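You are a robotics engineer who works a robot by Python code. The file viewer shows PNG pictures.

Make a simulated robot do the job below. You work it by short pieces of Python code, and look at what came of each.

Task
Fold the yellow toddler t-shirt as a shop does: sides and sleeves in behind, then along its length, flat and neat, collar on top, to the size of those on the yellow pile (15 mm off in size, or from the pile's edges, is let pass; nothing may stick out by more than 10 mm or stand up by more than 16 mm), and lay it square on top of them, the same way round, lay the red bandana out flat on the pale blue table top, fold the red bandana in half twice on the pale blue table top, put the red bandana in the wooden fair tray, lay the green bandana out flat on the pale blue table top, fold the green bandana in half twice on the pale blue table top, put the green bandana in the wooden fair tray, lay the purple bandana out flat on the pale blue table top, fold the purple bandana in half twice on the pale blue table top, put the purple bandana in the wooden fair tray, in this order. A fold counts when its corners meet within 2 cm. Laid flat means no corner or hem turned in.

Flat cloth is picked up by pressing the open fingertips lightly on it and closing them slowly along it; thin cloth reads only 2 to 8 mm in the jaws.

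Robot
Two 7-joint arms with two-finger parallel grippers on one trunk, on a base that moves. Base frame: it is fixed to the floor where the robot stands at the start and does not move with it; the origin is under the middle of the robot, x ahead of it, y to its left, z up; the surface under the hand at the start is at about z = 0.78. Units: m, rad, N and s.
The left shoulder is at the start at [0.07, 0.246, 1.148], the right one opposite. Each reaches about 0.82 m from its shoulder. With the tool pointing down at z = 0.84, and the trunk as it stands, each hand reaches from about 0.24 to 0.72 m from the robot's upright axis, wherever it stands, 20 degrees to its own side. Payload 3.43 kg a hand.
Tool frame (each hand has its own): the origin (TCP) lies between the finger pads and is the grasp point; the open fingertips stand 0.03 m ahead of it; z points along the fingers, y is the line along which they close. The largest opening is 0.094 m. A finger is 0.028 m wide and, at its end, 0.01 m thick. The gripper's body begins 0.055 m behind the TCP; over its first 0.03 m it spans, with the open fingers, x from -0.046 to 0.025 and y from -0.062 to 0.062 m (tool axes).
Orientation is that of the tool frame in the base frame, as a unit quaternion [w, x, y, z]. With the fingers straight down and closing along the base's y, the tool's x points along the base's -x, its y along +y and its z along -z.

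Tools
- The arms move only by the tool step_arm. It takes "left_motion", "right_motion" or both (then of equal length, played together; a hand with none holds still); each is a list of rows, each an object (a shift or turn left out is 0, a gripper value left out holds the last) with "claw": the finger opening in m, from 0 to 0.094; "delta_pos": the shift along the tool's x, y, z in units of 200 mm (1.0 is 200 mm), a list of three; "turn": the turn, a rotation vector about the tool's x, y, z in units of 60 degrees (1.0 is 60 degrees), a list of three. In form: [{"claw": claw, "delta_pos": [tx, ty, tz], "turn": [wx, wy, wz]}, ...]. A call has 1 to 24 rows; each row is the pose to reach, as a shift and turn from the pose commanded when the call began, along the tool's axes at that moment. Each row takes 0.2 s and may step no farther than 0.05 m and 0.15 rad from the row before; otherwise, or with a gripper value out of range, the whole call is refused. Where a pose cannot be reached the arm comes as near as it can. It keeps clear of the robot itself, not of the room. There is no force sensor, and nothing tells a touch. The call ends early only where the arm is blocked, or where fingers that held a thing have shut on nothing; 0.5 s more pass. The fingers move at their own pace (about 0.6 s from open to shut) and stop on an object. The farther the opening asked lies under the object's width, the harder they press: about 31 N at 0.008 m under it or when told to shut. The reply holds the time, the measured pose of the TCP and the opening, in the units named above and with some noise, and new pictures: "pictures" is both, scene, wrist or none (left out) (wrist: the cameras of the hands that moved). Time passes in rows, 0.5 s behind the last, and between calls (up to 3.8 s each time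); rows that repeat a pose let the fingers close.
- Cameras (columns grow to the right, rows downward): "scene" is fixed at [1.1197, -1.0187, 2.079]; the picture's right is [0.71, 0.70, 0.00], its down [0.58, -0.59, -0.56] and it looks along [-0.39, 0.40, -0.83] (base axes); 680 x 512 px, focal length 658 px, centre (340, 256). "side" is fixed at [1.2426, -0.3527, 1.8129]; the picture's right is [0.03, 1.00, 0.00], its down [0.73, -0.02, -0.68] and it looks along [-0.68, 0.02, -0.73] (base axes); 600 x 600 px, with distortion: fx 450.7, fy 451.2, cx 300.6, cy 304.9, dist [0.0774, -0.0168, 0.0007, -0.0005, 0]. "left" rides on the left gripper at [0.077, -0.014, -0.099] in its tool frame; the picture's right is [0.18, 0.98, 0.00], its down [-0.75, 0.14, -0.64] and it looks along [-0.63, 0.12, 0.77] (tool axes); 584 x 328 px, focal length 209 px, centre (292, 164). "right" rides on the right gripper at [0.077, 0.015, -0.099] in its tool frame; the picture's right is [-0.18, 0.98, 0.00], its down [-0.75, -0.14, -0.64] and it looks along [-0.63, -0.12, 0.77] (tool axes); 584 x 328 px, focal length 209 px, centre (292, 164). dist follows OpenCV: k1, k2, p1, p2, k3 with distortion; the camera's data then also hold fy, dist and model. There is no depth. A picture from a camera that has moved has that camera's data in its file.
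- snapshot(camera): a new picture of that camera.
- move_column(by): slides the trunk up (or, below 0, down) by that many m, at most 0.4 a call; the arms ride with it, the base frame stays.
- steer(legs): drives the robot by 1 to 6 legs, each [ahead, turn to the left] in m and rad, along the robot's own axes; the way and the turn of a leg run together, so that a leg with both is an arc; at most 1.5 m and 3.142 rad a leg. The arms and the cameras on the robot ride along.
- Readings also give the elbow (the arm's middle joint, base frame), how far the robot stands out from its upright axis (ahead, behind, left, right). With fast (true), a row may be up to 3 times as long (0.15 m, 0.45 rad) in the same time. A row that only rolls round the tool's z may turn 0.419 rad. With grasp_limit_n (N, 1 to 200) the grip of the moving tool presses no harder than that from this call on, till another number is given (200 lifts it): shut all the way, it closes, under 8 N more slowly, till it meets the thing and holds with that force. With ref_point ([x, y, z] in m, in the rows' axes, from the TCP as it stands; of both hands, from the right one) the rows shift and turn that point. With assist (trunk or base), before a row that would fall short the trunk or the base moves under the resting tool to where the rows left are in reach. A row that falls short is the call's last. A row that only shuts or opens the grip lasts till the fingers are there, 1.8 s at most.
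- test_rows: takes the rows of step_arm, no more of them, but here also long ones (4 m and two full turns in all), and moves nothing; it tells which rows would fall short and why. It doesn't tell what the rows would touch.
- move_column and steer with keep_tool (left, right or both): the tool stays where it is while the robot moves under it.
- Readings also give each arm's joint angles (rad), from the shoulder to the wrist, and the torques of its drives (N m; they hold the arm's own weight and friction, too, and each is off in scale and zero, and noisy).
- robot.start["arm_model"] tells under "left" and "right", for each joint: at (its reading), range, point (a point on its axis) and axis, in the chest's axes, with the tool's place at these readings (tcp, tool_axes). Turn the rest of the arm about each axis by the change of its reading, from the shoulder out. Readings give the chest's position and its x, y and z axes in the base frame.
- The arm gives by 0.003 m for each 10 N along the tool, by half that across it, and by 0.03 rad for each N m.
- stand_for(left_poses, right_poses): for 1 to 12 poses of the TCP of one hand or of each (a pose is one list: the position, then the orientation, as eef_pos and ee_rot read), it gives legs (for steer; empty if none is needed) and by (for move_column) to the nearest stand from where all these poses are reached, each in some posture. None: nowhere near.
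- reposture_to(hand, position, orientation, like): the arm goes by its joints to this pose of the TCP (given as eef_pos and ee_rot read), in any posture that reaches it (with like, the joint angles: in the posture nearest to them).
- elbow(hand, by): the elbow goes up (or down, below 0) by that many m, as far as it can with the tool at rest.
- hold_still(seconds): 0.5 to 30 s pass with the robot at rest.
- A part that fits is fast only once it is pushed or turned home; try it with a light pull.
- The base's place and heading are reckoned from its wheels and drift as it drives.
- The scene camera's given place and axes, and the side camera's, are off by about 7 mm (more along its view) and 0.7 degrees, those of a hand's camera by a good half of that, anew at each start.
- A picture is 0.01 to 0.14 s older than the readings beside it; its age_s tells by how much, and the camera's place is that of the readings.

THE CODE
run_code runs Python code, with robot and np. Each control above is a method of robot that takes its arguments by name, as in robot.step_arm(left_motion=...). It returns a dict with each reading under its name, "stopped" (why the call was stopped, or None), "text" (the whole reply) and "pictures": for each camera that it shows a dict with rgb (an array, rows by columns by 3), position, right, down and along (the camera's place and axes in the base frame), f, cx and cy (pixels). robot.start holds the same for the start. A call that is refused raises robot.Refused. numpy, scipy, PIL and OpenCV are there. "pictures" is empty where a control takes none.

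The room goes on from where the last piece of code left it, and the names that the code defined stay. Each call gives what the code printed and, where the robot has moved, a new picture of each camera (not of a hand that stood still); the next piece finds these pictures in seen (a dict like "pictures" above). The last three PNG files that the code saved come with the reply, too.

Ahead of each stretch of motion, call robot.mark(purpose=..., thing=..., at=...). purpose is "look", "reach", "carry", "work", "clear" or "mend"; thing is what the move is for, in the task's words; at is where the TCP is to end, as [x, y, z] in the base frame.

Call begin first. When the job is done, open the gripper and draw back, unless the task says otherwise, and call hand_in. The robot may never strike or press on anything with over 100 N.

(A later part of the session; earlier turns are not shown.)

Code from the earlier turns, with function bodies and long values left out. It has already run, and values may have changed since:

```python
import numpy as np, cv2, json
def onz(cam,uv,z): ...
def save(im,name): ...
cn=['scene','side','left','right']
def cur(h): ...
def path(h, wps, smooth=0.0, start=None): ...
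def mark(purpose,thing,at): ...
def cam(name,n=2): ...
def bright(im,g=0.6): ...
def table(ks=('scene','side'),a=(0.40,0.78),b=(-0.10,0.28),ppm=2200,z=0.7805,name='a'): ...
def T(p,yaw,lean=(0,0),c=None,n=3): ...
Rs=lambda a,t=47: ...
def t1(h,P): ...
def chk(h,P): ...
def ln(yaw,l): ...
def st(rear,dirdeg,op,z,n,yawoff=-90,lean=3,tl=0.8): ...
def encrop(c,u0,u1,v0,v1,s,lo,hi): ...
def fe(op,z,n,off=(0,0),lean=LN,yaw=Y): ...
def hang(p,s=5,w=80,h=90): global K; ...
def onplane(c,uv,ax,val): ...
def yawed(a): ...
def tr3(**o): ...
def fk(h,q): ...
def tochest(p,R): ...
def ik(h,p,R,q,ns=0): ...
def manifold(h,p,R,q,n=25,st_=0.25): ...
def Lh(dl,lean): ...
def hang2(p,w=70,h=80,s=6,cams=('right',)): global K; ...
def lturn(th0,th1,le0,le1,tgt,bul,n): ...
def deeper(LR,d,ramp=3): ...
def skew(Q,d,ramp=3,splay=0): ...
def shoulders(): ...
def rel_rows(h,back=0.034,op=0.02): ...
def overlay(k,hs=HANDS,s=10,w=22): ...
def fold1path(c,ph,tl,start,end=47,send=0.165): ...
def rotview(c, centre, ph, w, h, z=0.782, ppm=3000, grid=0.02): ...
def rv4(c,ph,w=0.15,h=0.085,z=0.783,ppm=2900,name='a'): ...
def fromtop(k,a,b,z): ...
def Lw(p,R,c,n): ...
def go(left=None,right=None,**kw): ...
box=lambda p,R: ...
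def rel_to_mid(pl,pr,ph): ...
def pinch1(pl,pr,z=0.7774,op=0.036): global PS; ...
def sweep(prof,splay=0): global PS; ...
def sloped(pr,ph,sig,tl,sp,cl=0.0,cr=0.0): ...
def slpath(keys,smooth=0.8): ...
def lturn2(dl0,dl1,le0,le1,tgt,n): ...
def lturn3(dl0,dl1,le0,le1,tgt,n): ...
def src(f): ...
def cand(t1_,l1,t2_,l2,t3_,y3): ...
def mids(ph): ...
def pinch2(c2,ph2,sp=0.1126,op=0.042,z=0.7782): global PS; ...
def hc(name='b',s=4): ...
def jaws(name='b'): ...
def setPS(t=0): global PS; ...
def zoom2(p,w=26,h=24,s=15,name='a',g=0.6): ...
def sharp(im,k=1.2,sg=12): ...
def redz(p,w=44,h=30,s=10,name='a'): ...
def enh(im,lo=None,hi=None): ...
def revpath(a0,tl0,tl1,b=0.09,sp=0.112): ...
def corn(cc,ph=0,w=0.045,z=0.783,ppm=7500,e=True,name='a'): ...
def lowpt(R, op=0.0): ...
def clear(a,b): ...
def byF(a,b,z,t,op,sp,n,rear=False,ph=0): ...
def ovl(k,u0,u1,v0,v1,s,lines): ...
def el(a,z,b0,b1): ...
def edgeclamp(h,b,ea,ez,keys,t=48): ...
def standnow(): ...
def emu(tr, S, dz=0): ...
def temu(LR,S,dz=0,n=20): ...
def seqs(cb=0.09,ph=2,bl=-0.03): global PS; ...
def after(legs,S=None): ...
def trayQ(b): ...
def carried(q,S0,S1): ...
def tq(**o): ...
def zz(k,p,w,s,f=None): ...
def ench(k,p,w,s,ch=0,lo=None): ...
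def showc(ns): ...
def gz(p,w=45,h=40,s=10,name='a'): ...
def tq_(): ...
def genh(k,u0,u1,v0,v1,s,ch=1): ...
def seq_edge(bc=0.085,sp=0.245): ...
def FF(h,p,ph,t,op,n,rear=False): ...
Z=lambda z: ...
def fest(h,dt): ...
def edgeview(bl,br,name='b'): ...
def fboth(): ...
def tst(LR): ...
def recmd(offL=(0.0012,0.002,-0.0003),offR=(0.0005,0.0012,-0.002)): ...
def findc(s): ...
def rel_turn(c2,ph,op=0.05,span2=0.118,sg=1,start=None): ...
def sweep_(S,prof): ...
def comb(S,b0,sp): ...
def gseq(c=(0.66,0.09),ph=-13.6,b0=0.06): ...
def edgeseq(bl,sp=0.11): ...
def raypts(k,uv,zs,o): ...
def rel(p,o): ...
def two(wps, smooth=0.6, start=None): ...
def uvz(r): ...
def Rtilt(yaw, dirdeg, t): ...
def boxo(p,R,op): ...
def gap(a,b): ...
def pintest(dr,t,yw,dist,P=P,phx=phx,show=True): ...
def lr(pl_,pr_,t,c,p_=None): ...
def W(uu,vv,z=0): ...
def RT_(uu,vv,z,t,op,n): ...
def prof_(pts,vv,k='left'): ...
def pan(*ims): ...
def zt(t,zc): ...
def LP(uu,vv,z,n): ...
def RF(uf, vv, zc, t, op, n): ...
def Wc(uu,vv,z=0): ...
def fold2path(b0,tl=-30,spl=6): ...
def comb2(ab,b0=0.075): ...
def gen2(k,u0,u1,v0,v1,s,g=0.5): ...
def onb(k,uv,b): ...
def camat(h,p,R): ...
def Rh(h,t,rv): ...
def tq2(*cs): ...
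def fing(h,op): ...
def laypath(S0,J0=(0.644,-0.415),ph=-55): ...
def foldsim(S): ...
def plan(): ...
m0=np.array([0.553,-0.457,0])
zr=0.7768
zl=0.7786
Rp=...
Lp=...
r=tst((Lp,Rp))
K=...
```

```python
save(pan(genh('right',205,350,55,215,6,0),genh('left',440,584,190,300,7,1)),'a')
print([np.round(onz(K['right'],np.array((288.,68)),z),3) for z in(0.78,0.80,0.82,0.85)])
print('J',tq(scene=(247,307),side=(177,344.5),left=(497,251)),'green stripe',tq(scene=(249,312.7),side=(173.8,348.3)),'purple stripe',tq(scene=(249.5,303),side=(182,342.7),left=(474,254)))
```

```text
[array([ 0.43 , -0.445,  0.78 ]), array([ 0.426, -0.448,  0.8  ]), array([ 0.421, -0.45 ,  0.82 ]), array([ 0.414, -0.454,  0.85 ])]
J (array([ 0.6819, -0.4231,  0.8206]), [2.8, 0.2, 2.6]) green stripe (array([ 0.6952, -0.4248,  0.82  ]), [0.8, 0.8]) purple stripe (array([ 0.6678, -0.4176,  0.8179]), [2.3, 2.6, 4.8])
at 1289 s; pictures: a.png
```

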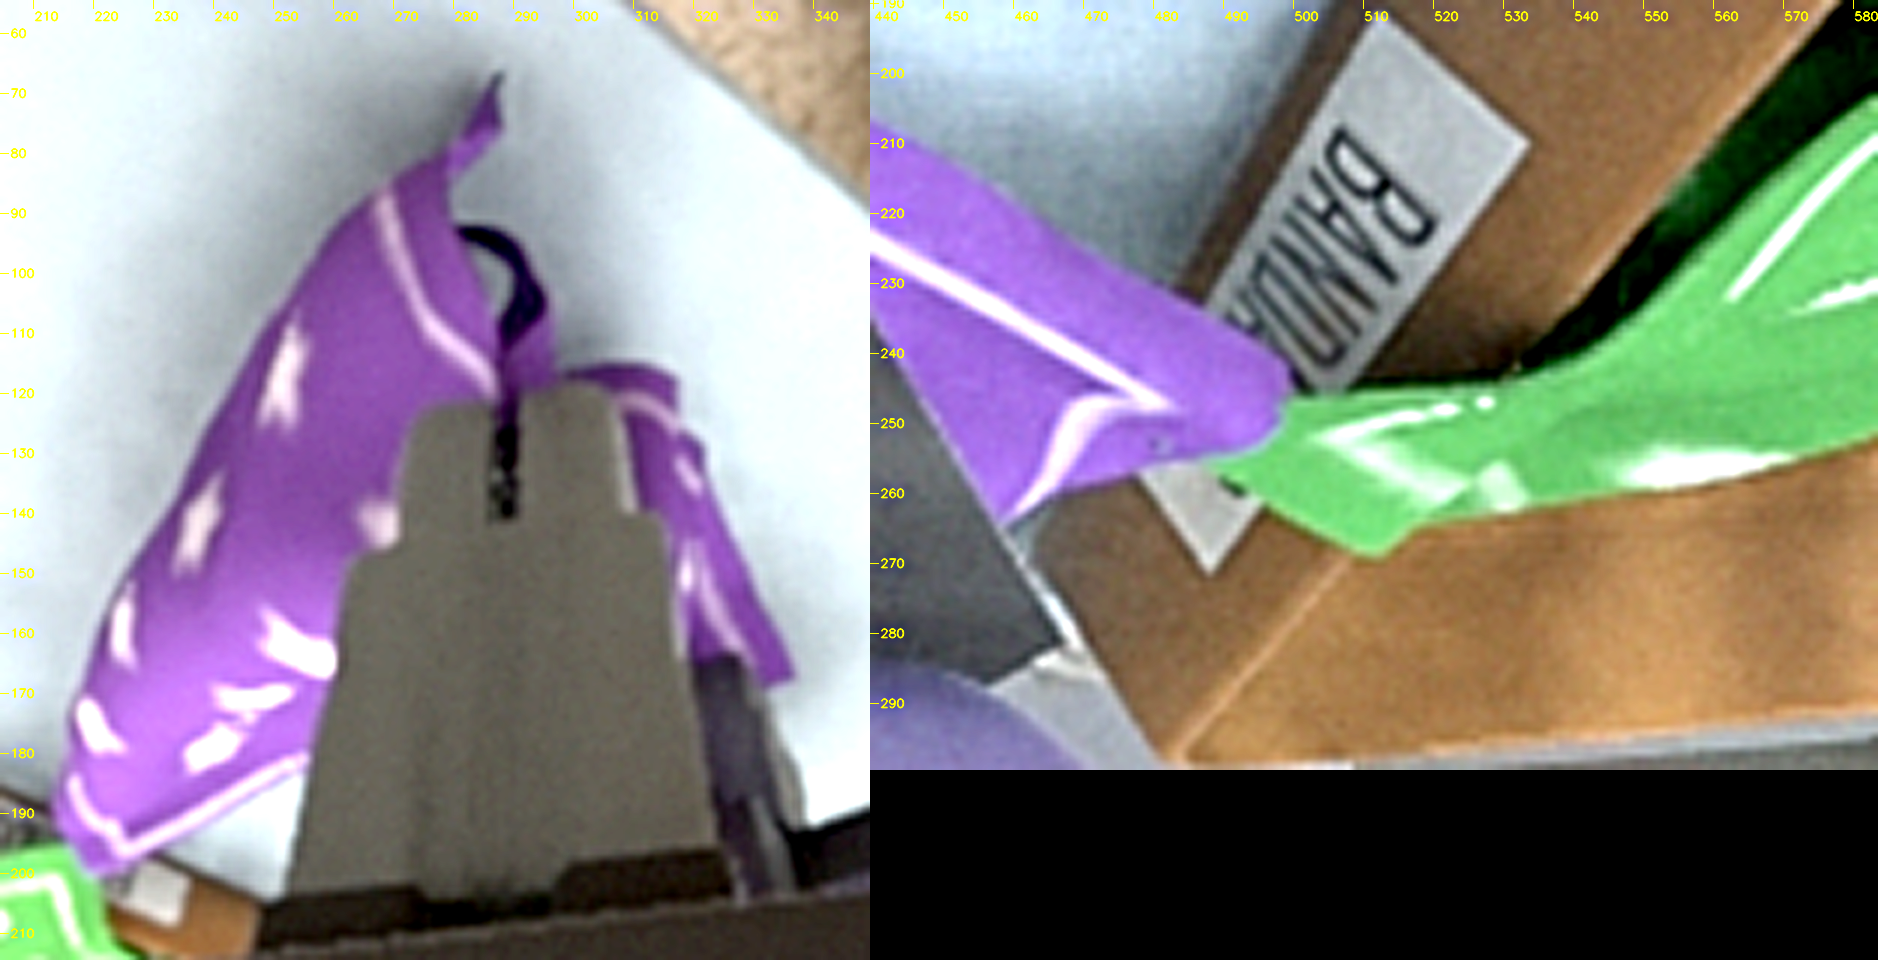

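```python
Rp=path('right',[T((0.42,-0.38,0.897),30,(0,0),0.0,4),T((0.428,-0.315,0.868),16,(0,0),0,4),T((0.447,-0.268,0.85),4,(0,0),0,4)],0.7)
Lp=path('left',[T((0.578,-0.243,zl),-138,(0,0),0,4),T((0.63,-0.211,zl),-158,(0,0),0,4),T((0.672,-0.203,zl),-174,(0,0),0,4)],0.7)
print([round(float(np.linalg.norm(a[0]-b[0])),3) for a,b in zip(Lp,Rp)]);r=tst((Lp,Rp));print(r)
if 'every' in r:
    mark('work','purple bandana',Rp[-1][0]);go(Lp,Rp)
    K={k:cam(k,4) for k in cn}
    gz(np.array([0.55,-0.30,0.80]),85,70,5,'a');save(pan(bright(K['left']['rgb']),bright(K['right']['rgb'])),'b')
```

```text
[0.239, 0.238, 0.238, 0.239, 0.24, 0.24, 0.242, 0.243, 0.243, 0.243, 0.244, 0.245]
every row is in reach
left at [ 0.6719 -0.2014  0.8122] off mm [-0.1  1.6  3.6] rot [ 0.003 -0.003  0.007] grip 0.0 q [ 1.4   0.25  1.03  1.24 -1.25 -1.13 -1.14]
right at [ 0.4422 -0.2672  0.878 ] off mm [-4.8  0.8 -2. ] rot [-0.007 -0.004  0.023] grip 0.002 q [ 1.51  0.62  1.03  2.08 -1.57 -1.3   1.28]
at 1292 s; pictures: scene, right, left, side, a.png, b.png
```

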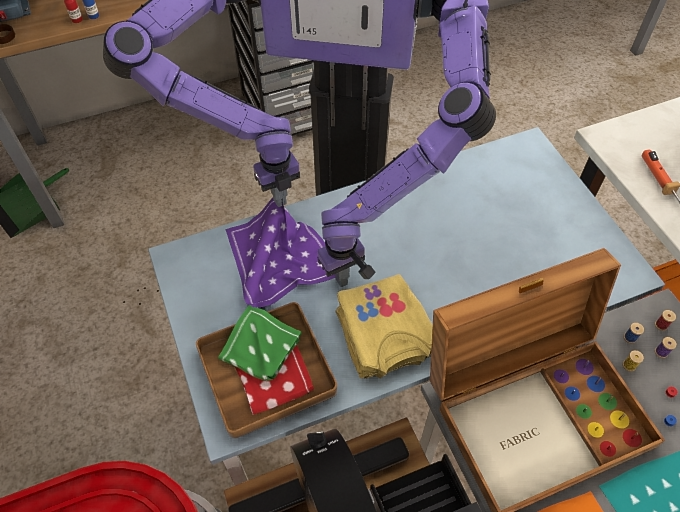

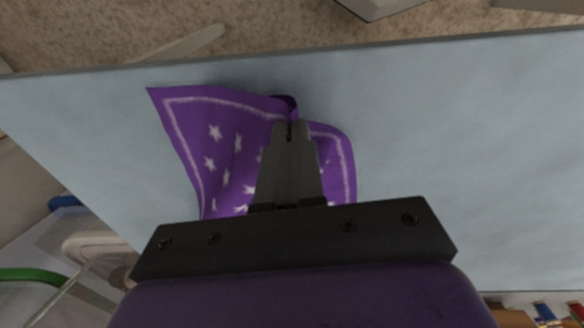

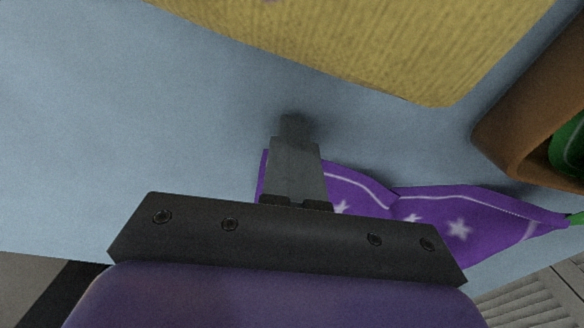

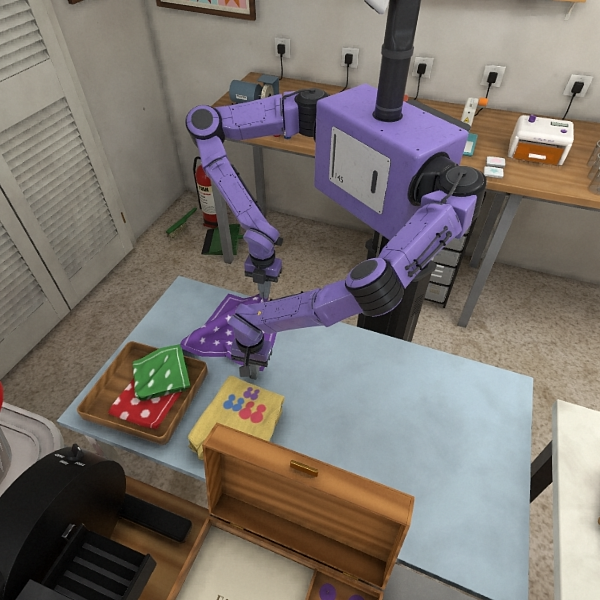

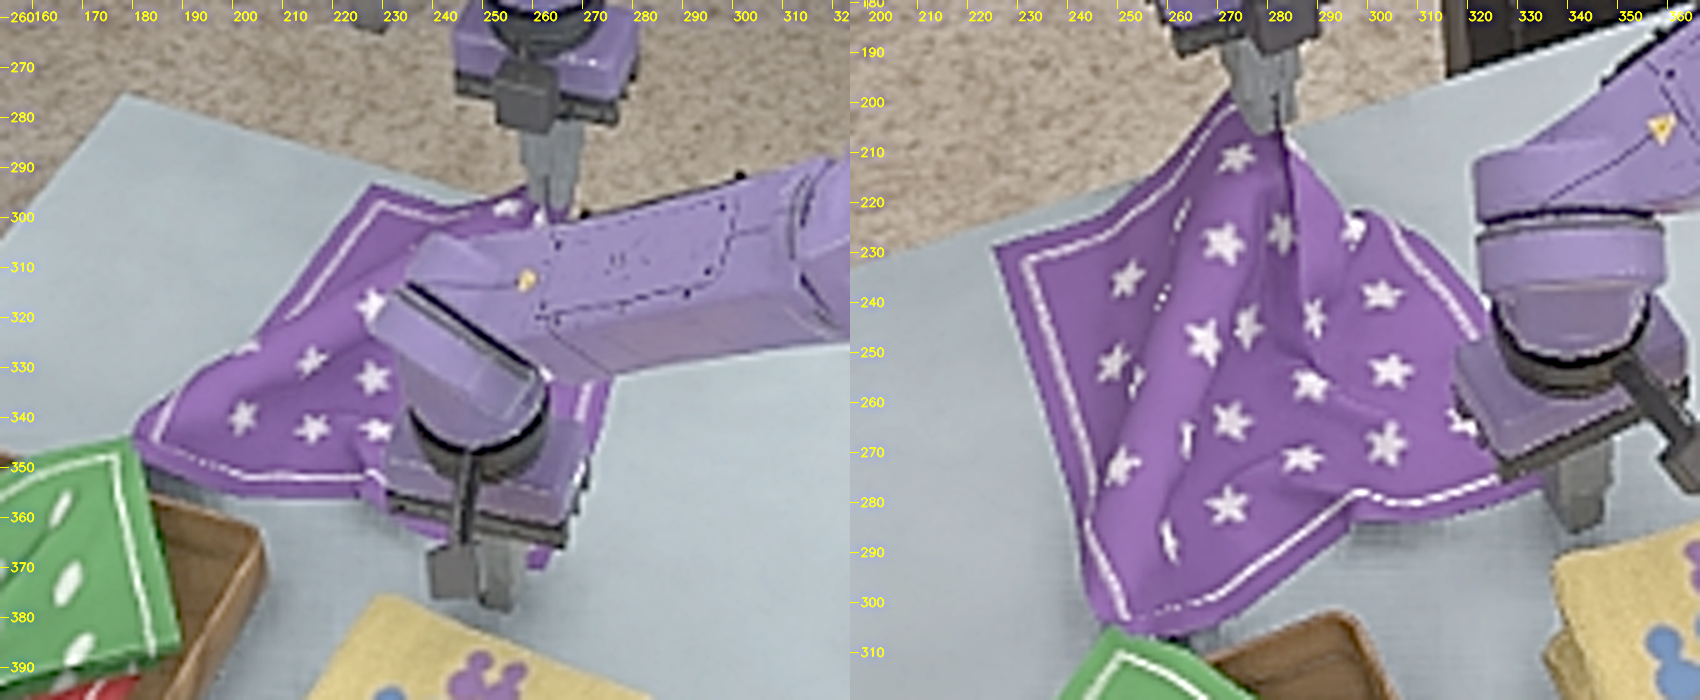

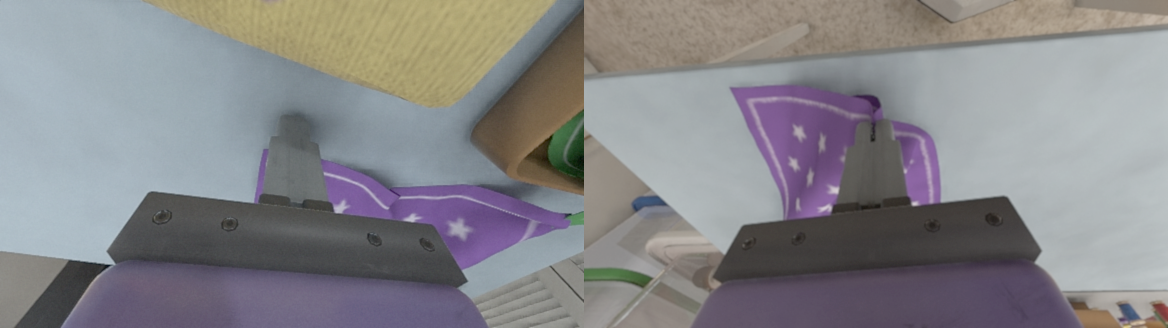

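```python
save(pan(genh('right',230,380,70,210,6,0),genh('left',240,420,100,225,6,0)),'a')
table(ks=('scene','right','left'),a=(0.38,0.74),b=(-0.46,-0.14),ppm=1900,z=0.783,name='b')
```

```text
at 1292 s; pictures: a.png, b.png
```

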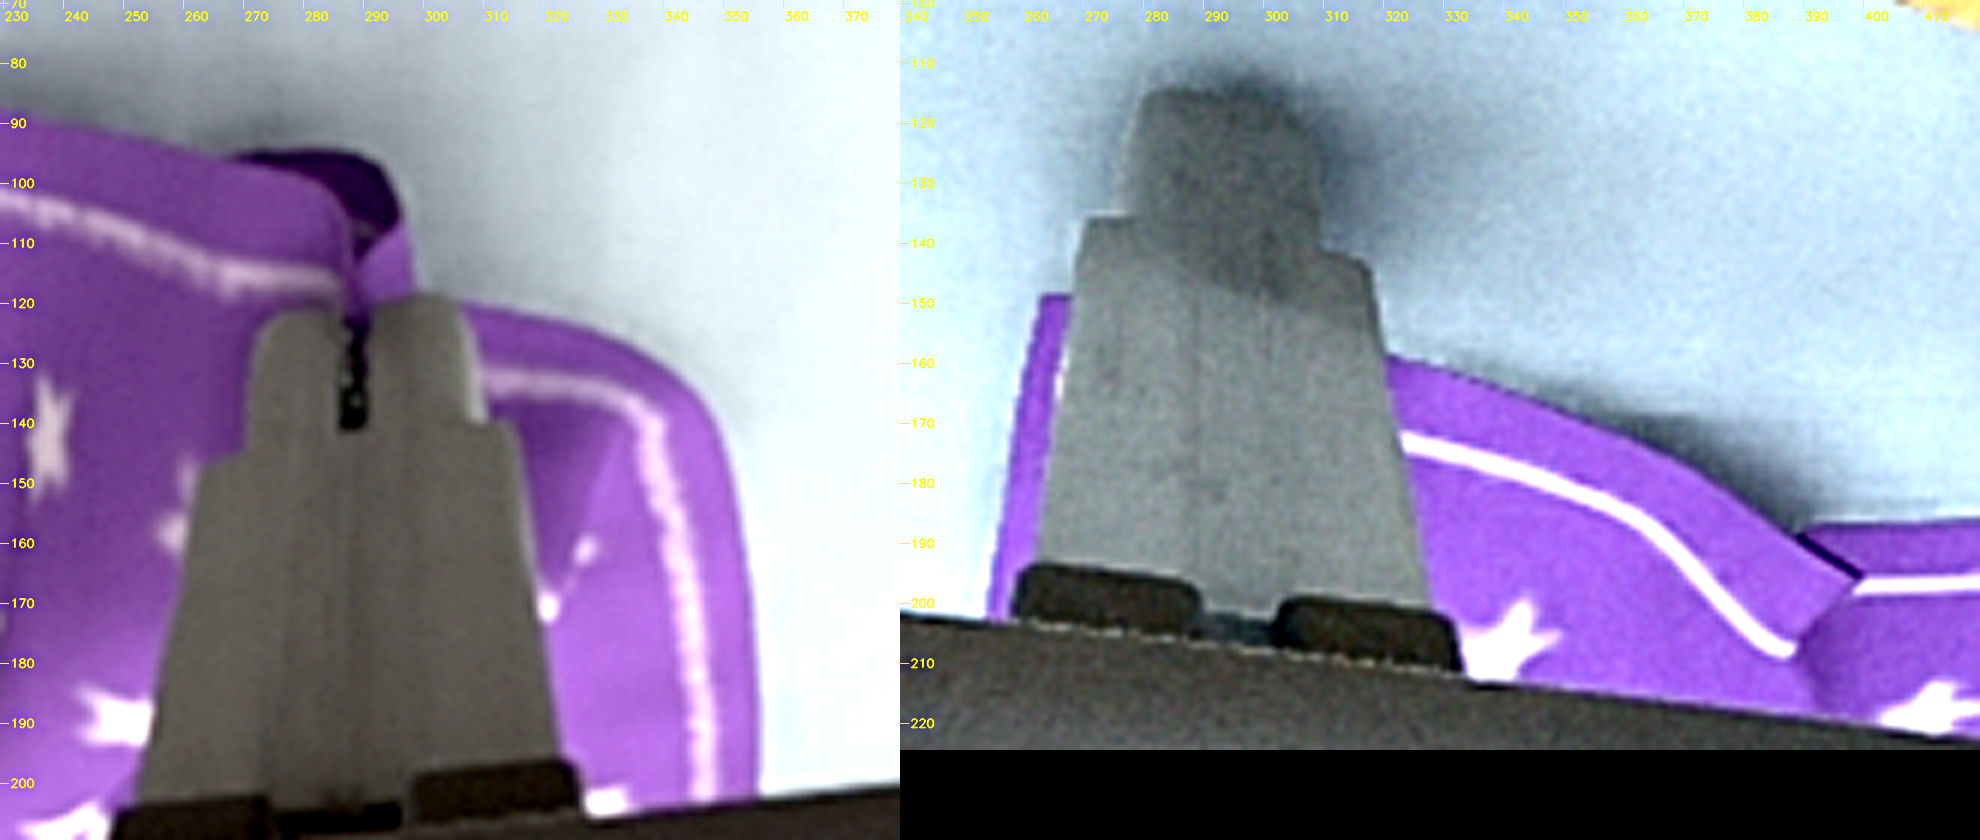

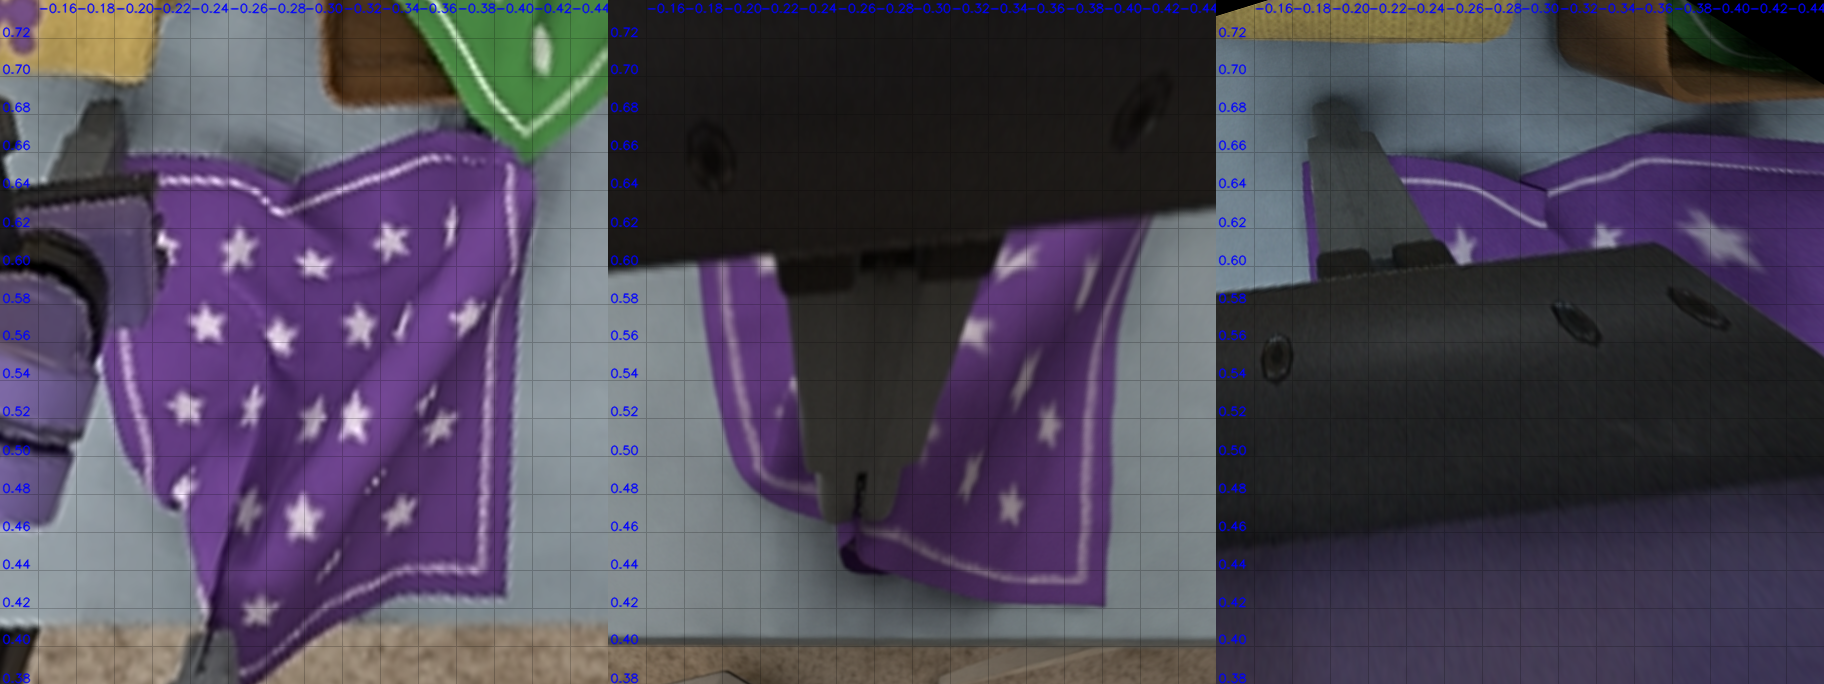

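```python
Lp=path('left',[T((0.668,-0.198,0.81),-170,(0,0),0,2),T((0.58,-0.15,0.835),-130,(0,0),0,6),T((0.475,-0.135,0.81),-92,(0,0),0,6)],0.6)
r=t1('left',Lp);print(r,min(gap(a,cur('right')) for a in Lp),chk('left',Lp))
if 'every' in r:
    mark('reach','purple bandana',Lp[-1][0]);go(Lp)
    K={k:cam(k,6) for k in cn}
    save(pan(genh('left',150,400,110,215,6,0)),'a');gz(np.array([0.47,-0.26,0.80]),45,40,10,'b')
```

```text
every row is in reach 0.021 [0.018 0.116]
left at [ 0.4741 -0.1352  0.8423] off mm [-0.9 -0.2  2.3] rot [ 0.002 -0.011  0.003] grip 0.0 q [ 1.62  0.17  0.82  1.97 -1.58 -1.03  1.11]
at 1295 s; pictures: scene, left, side, a.png, b.png
```

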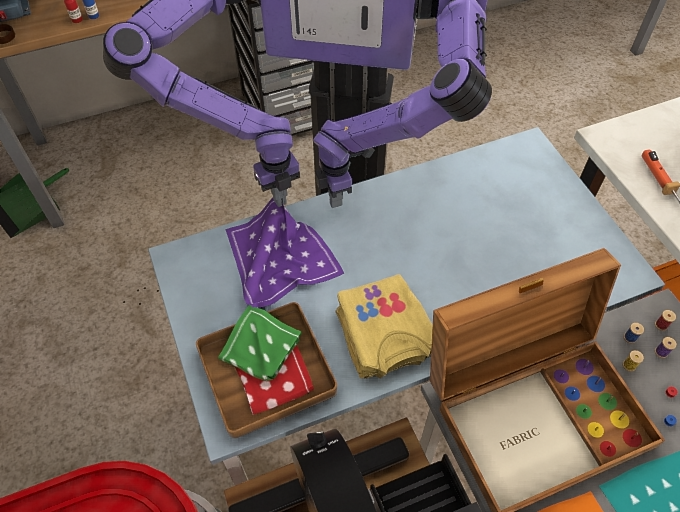

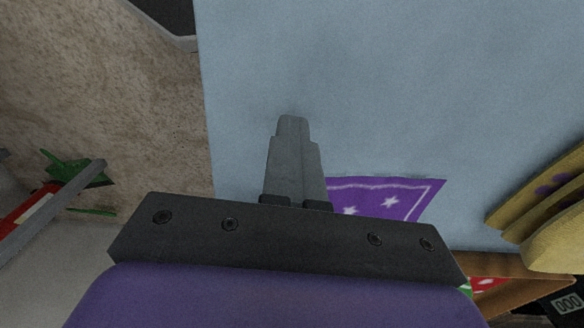

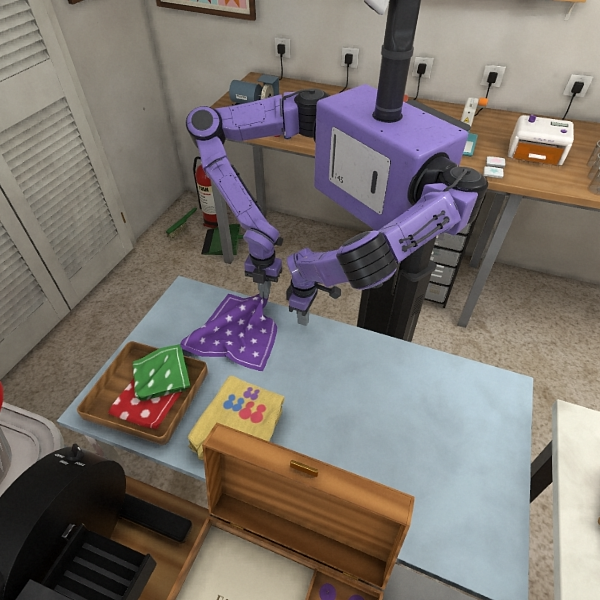

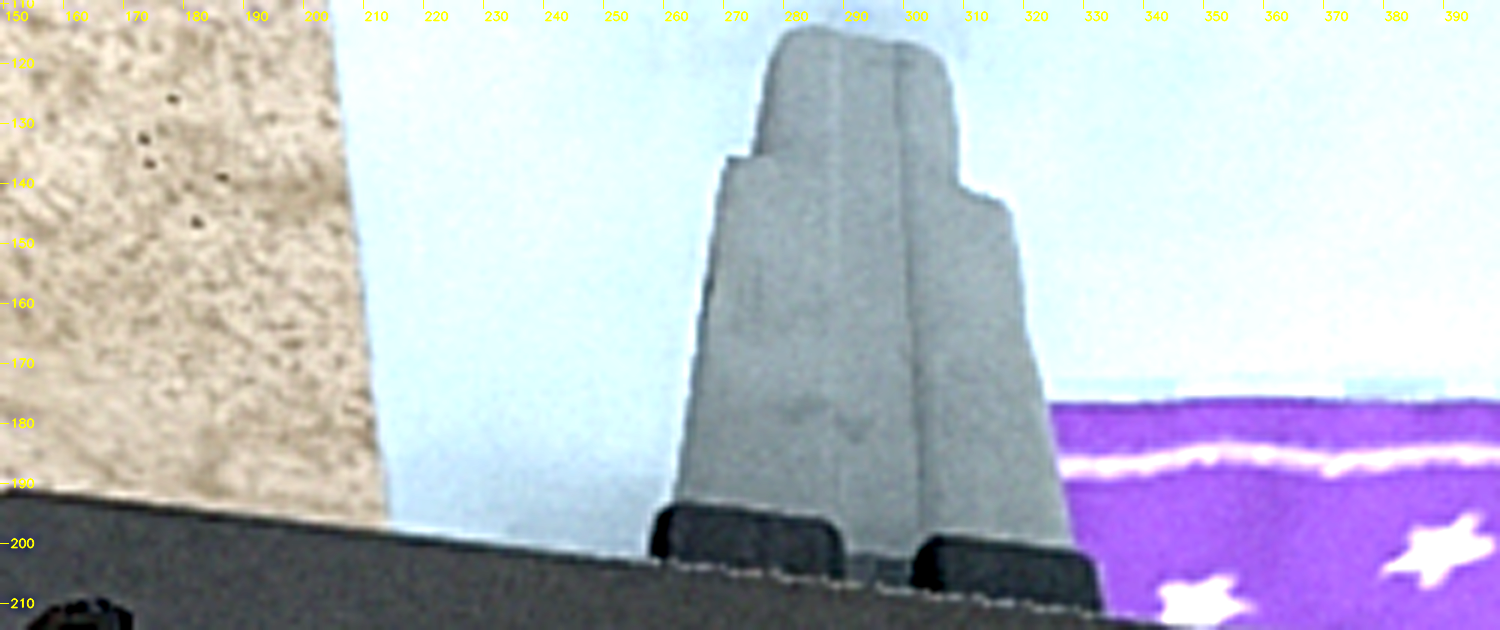

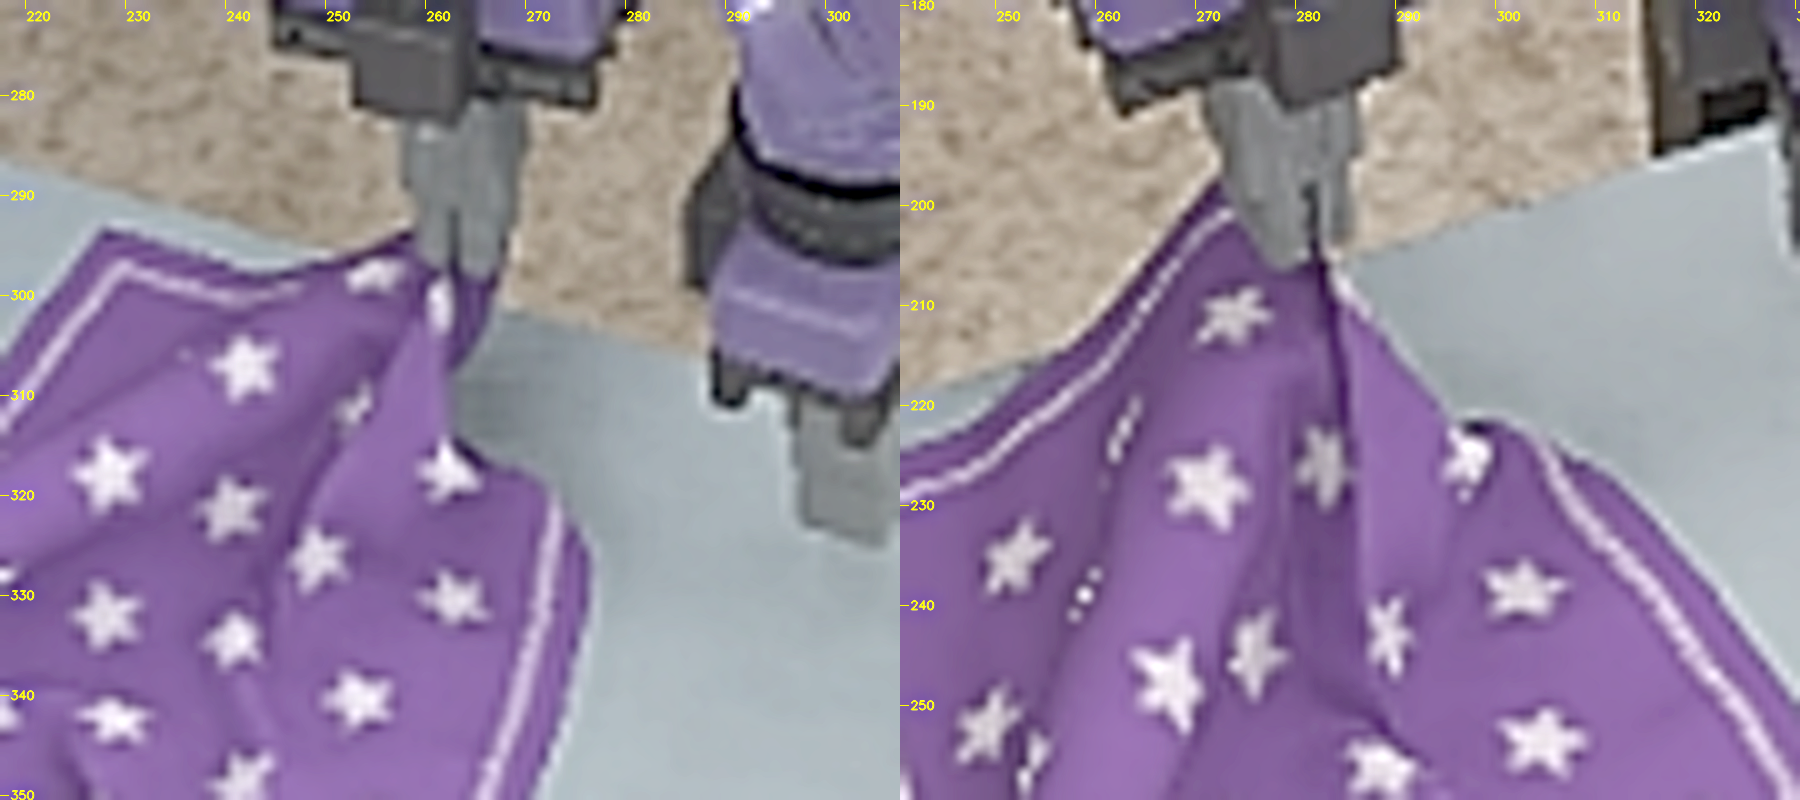

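```python
Rp=path('right',[T((0.452,-0.262,0.866),-4,(0,25),0,4),T((0.452,-0.268,0.856),-10,(0,50),0,4)],0.5)
r=t1('right',Rp);print(r,min(gap(a,cur('left')) for a in Rp),chk('right',Rp))
if 'every' in r:
    mark('work','purple bandana',Rp[-1][0]);go(right=Rp)
    K={k:cam(k,6) for k in cn}
    save(pan(genh('right',200,400,60,215,6,0)),'a');gz(np.array([0.47,-0.26,0.80]),45,40,10,'b')
```

```text
every row is in reach 0.032 [0.006 0.114]
right at [ 0.4478 -0.2893  0.8741] off mm [-4.2  1.7 -1.2] rot [-0.004 -0.007  0.022] grip 0.002 q [ 1.18  0.89  1.3   1.7  -0.58 -1.14  0.26]
at 1297 s; pictures: scene, right, side, a.png, b.png
```

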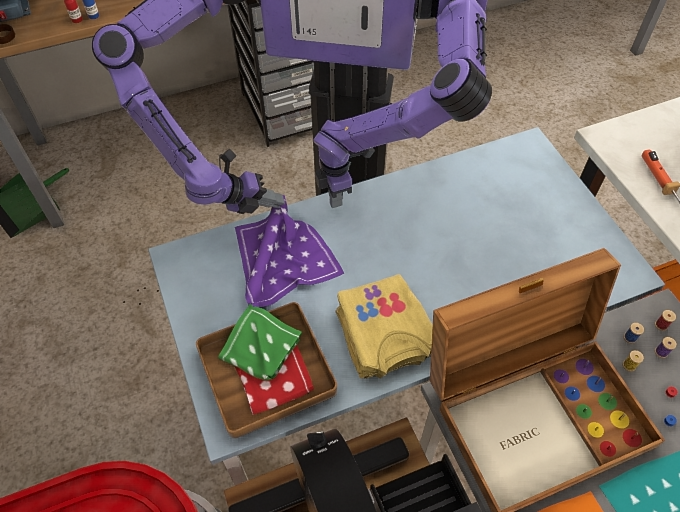

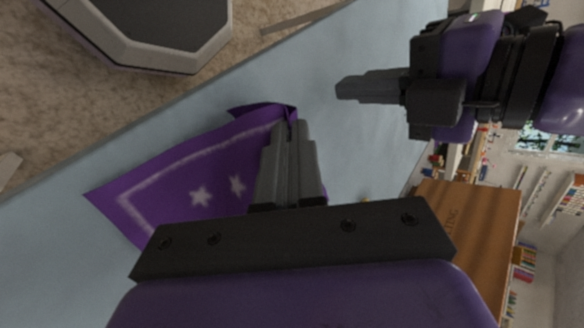

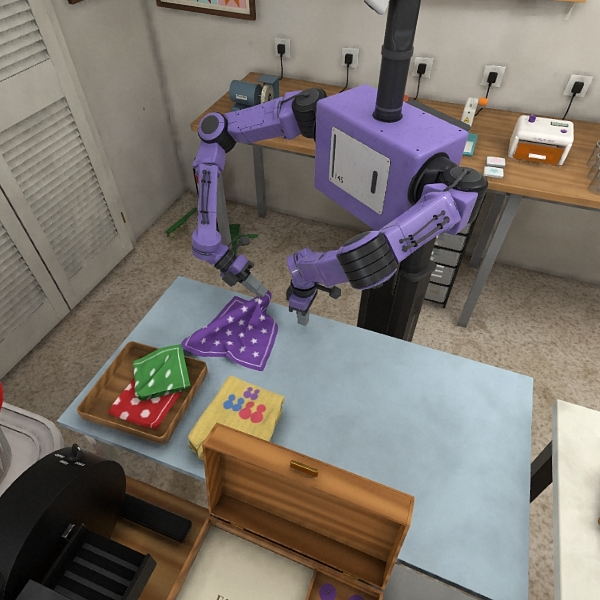

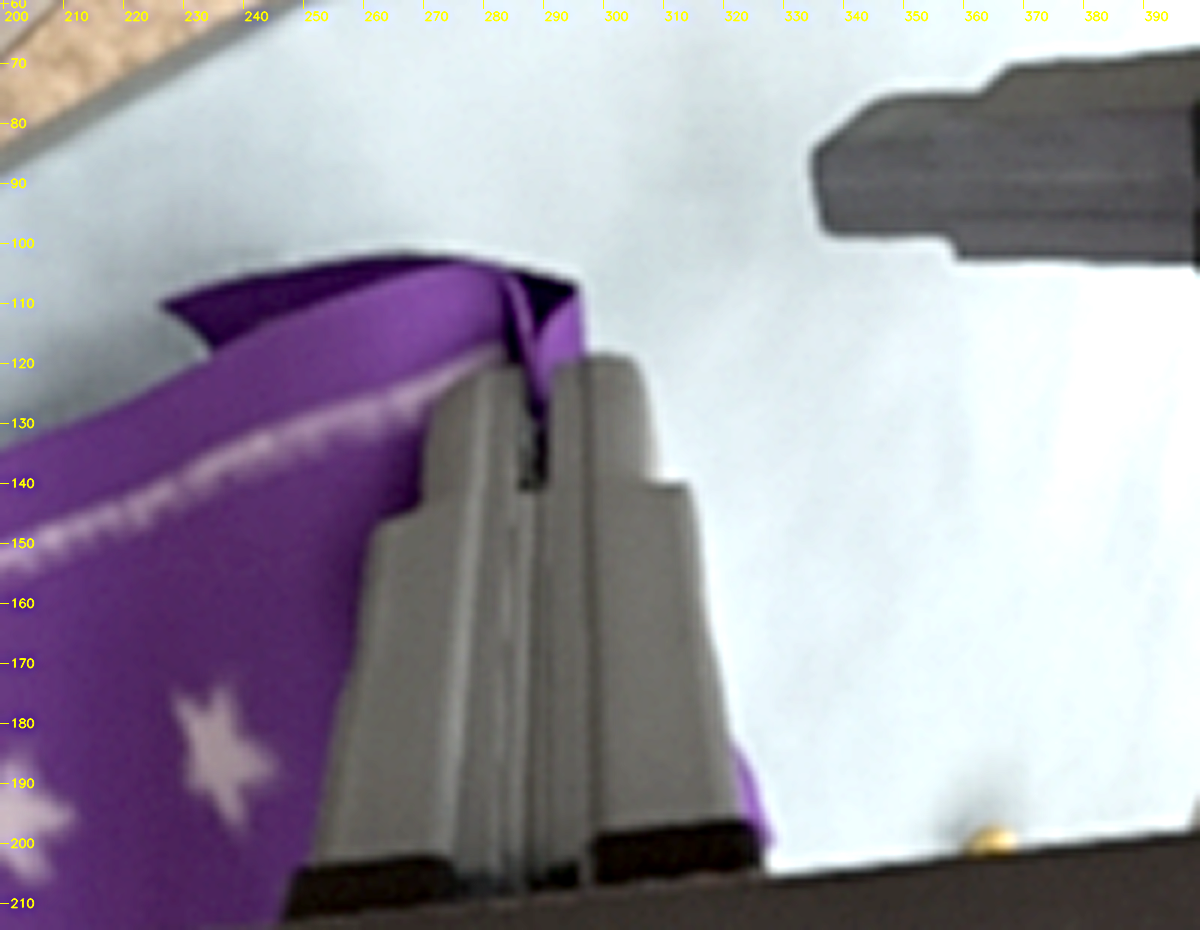

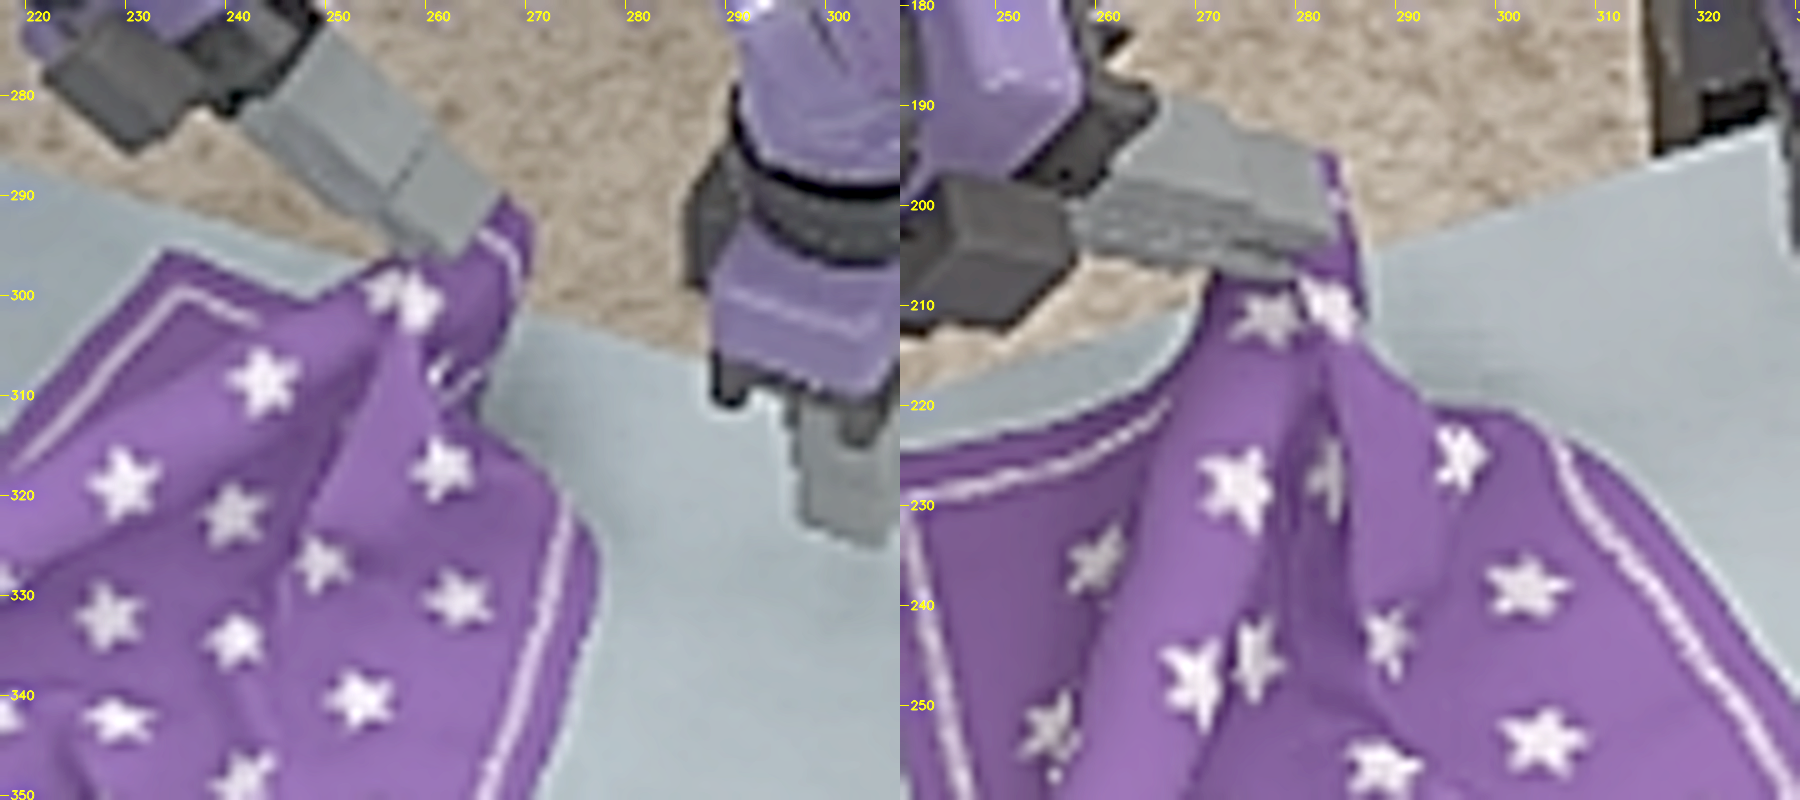

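```python
print([np.round(onz(K['right'],np.array((226.,110)),z),3) for z in(0.78,0.79,0.80)])
Rp=path('right',[T((0.452,-0.278,0.842),-10,(0,52),0,2),T((0.451,-0.30,0.826),-10,(0,52),0,2),T((0.45,-0.322,0.81),-10,(0,50),0,2)],0.4)
r=t1('right',Rp);print(r)
if 'every' in r:
    mark('work','purple bandana',Rp[-1][0]);go(right=Rp)
    K={k:cam(k,6) for k in cn}
    save(pan(genh('right',180,400,60,215,6,0)),'a');gz(np.array([0.47,-0.29,0.80]),45,40,10,'b')
```

```text
[array([ 0.432, -0.266,  0.78 ]), array([ 0.429, -0.27 ,  0.79 ]), array([ 0.425, -0.275,  0.8  ])]
every row is in reach
right at [ 0.4469 -0.3443  0.8279] off mm [-3.1  0.7 -1.4] rot [-0.002 -0.007  0.026] grip 0.002 q [ 1.08  0.84  1.34  1.42 -0.48 -1.28  0.09]
at 1299 s; pictures: scene, right, side, a.png, b.png
```

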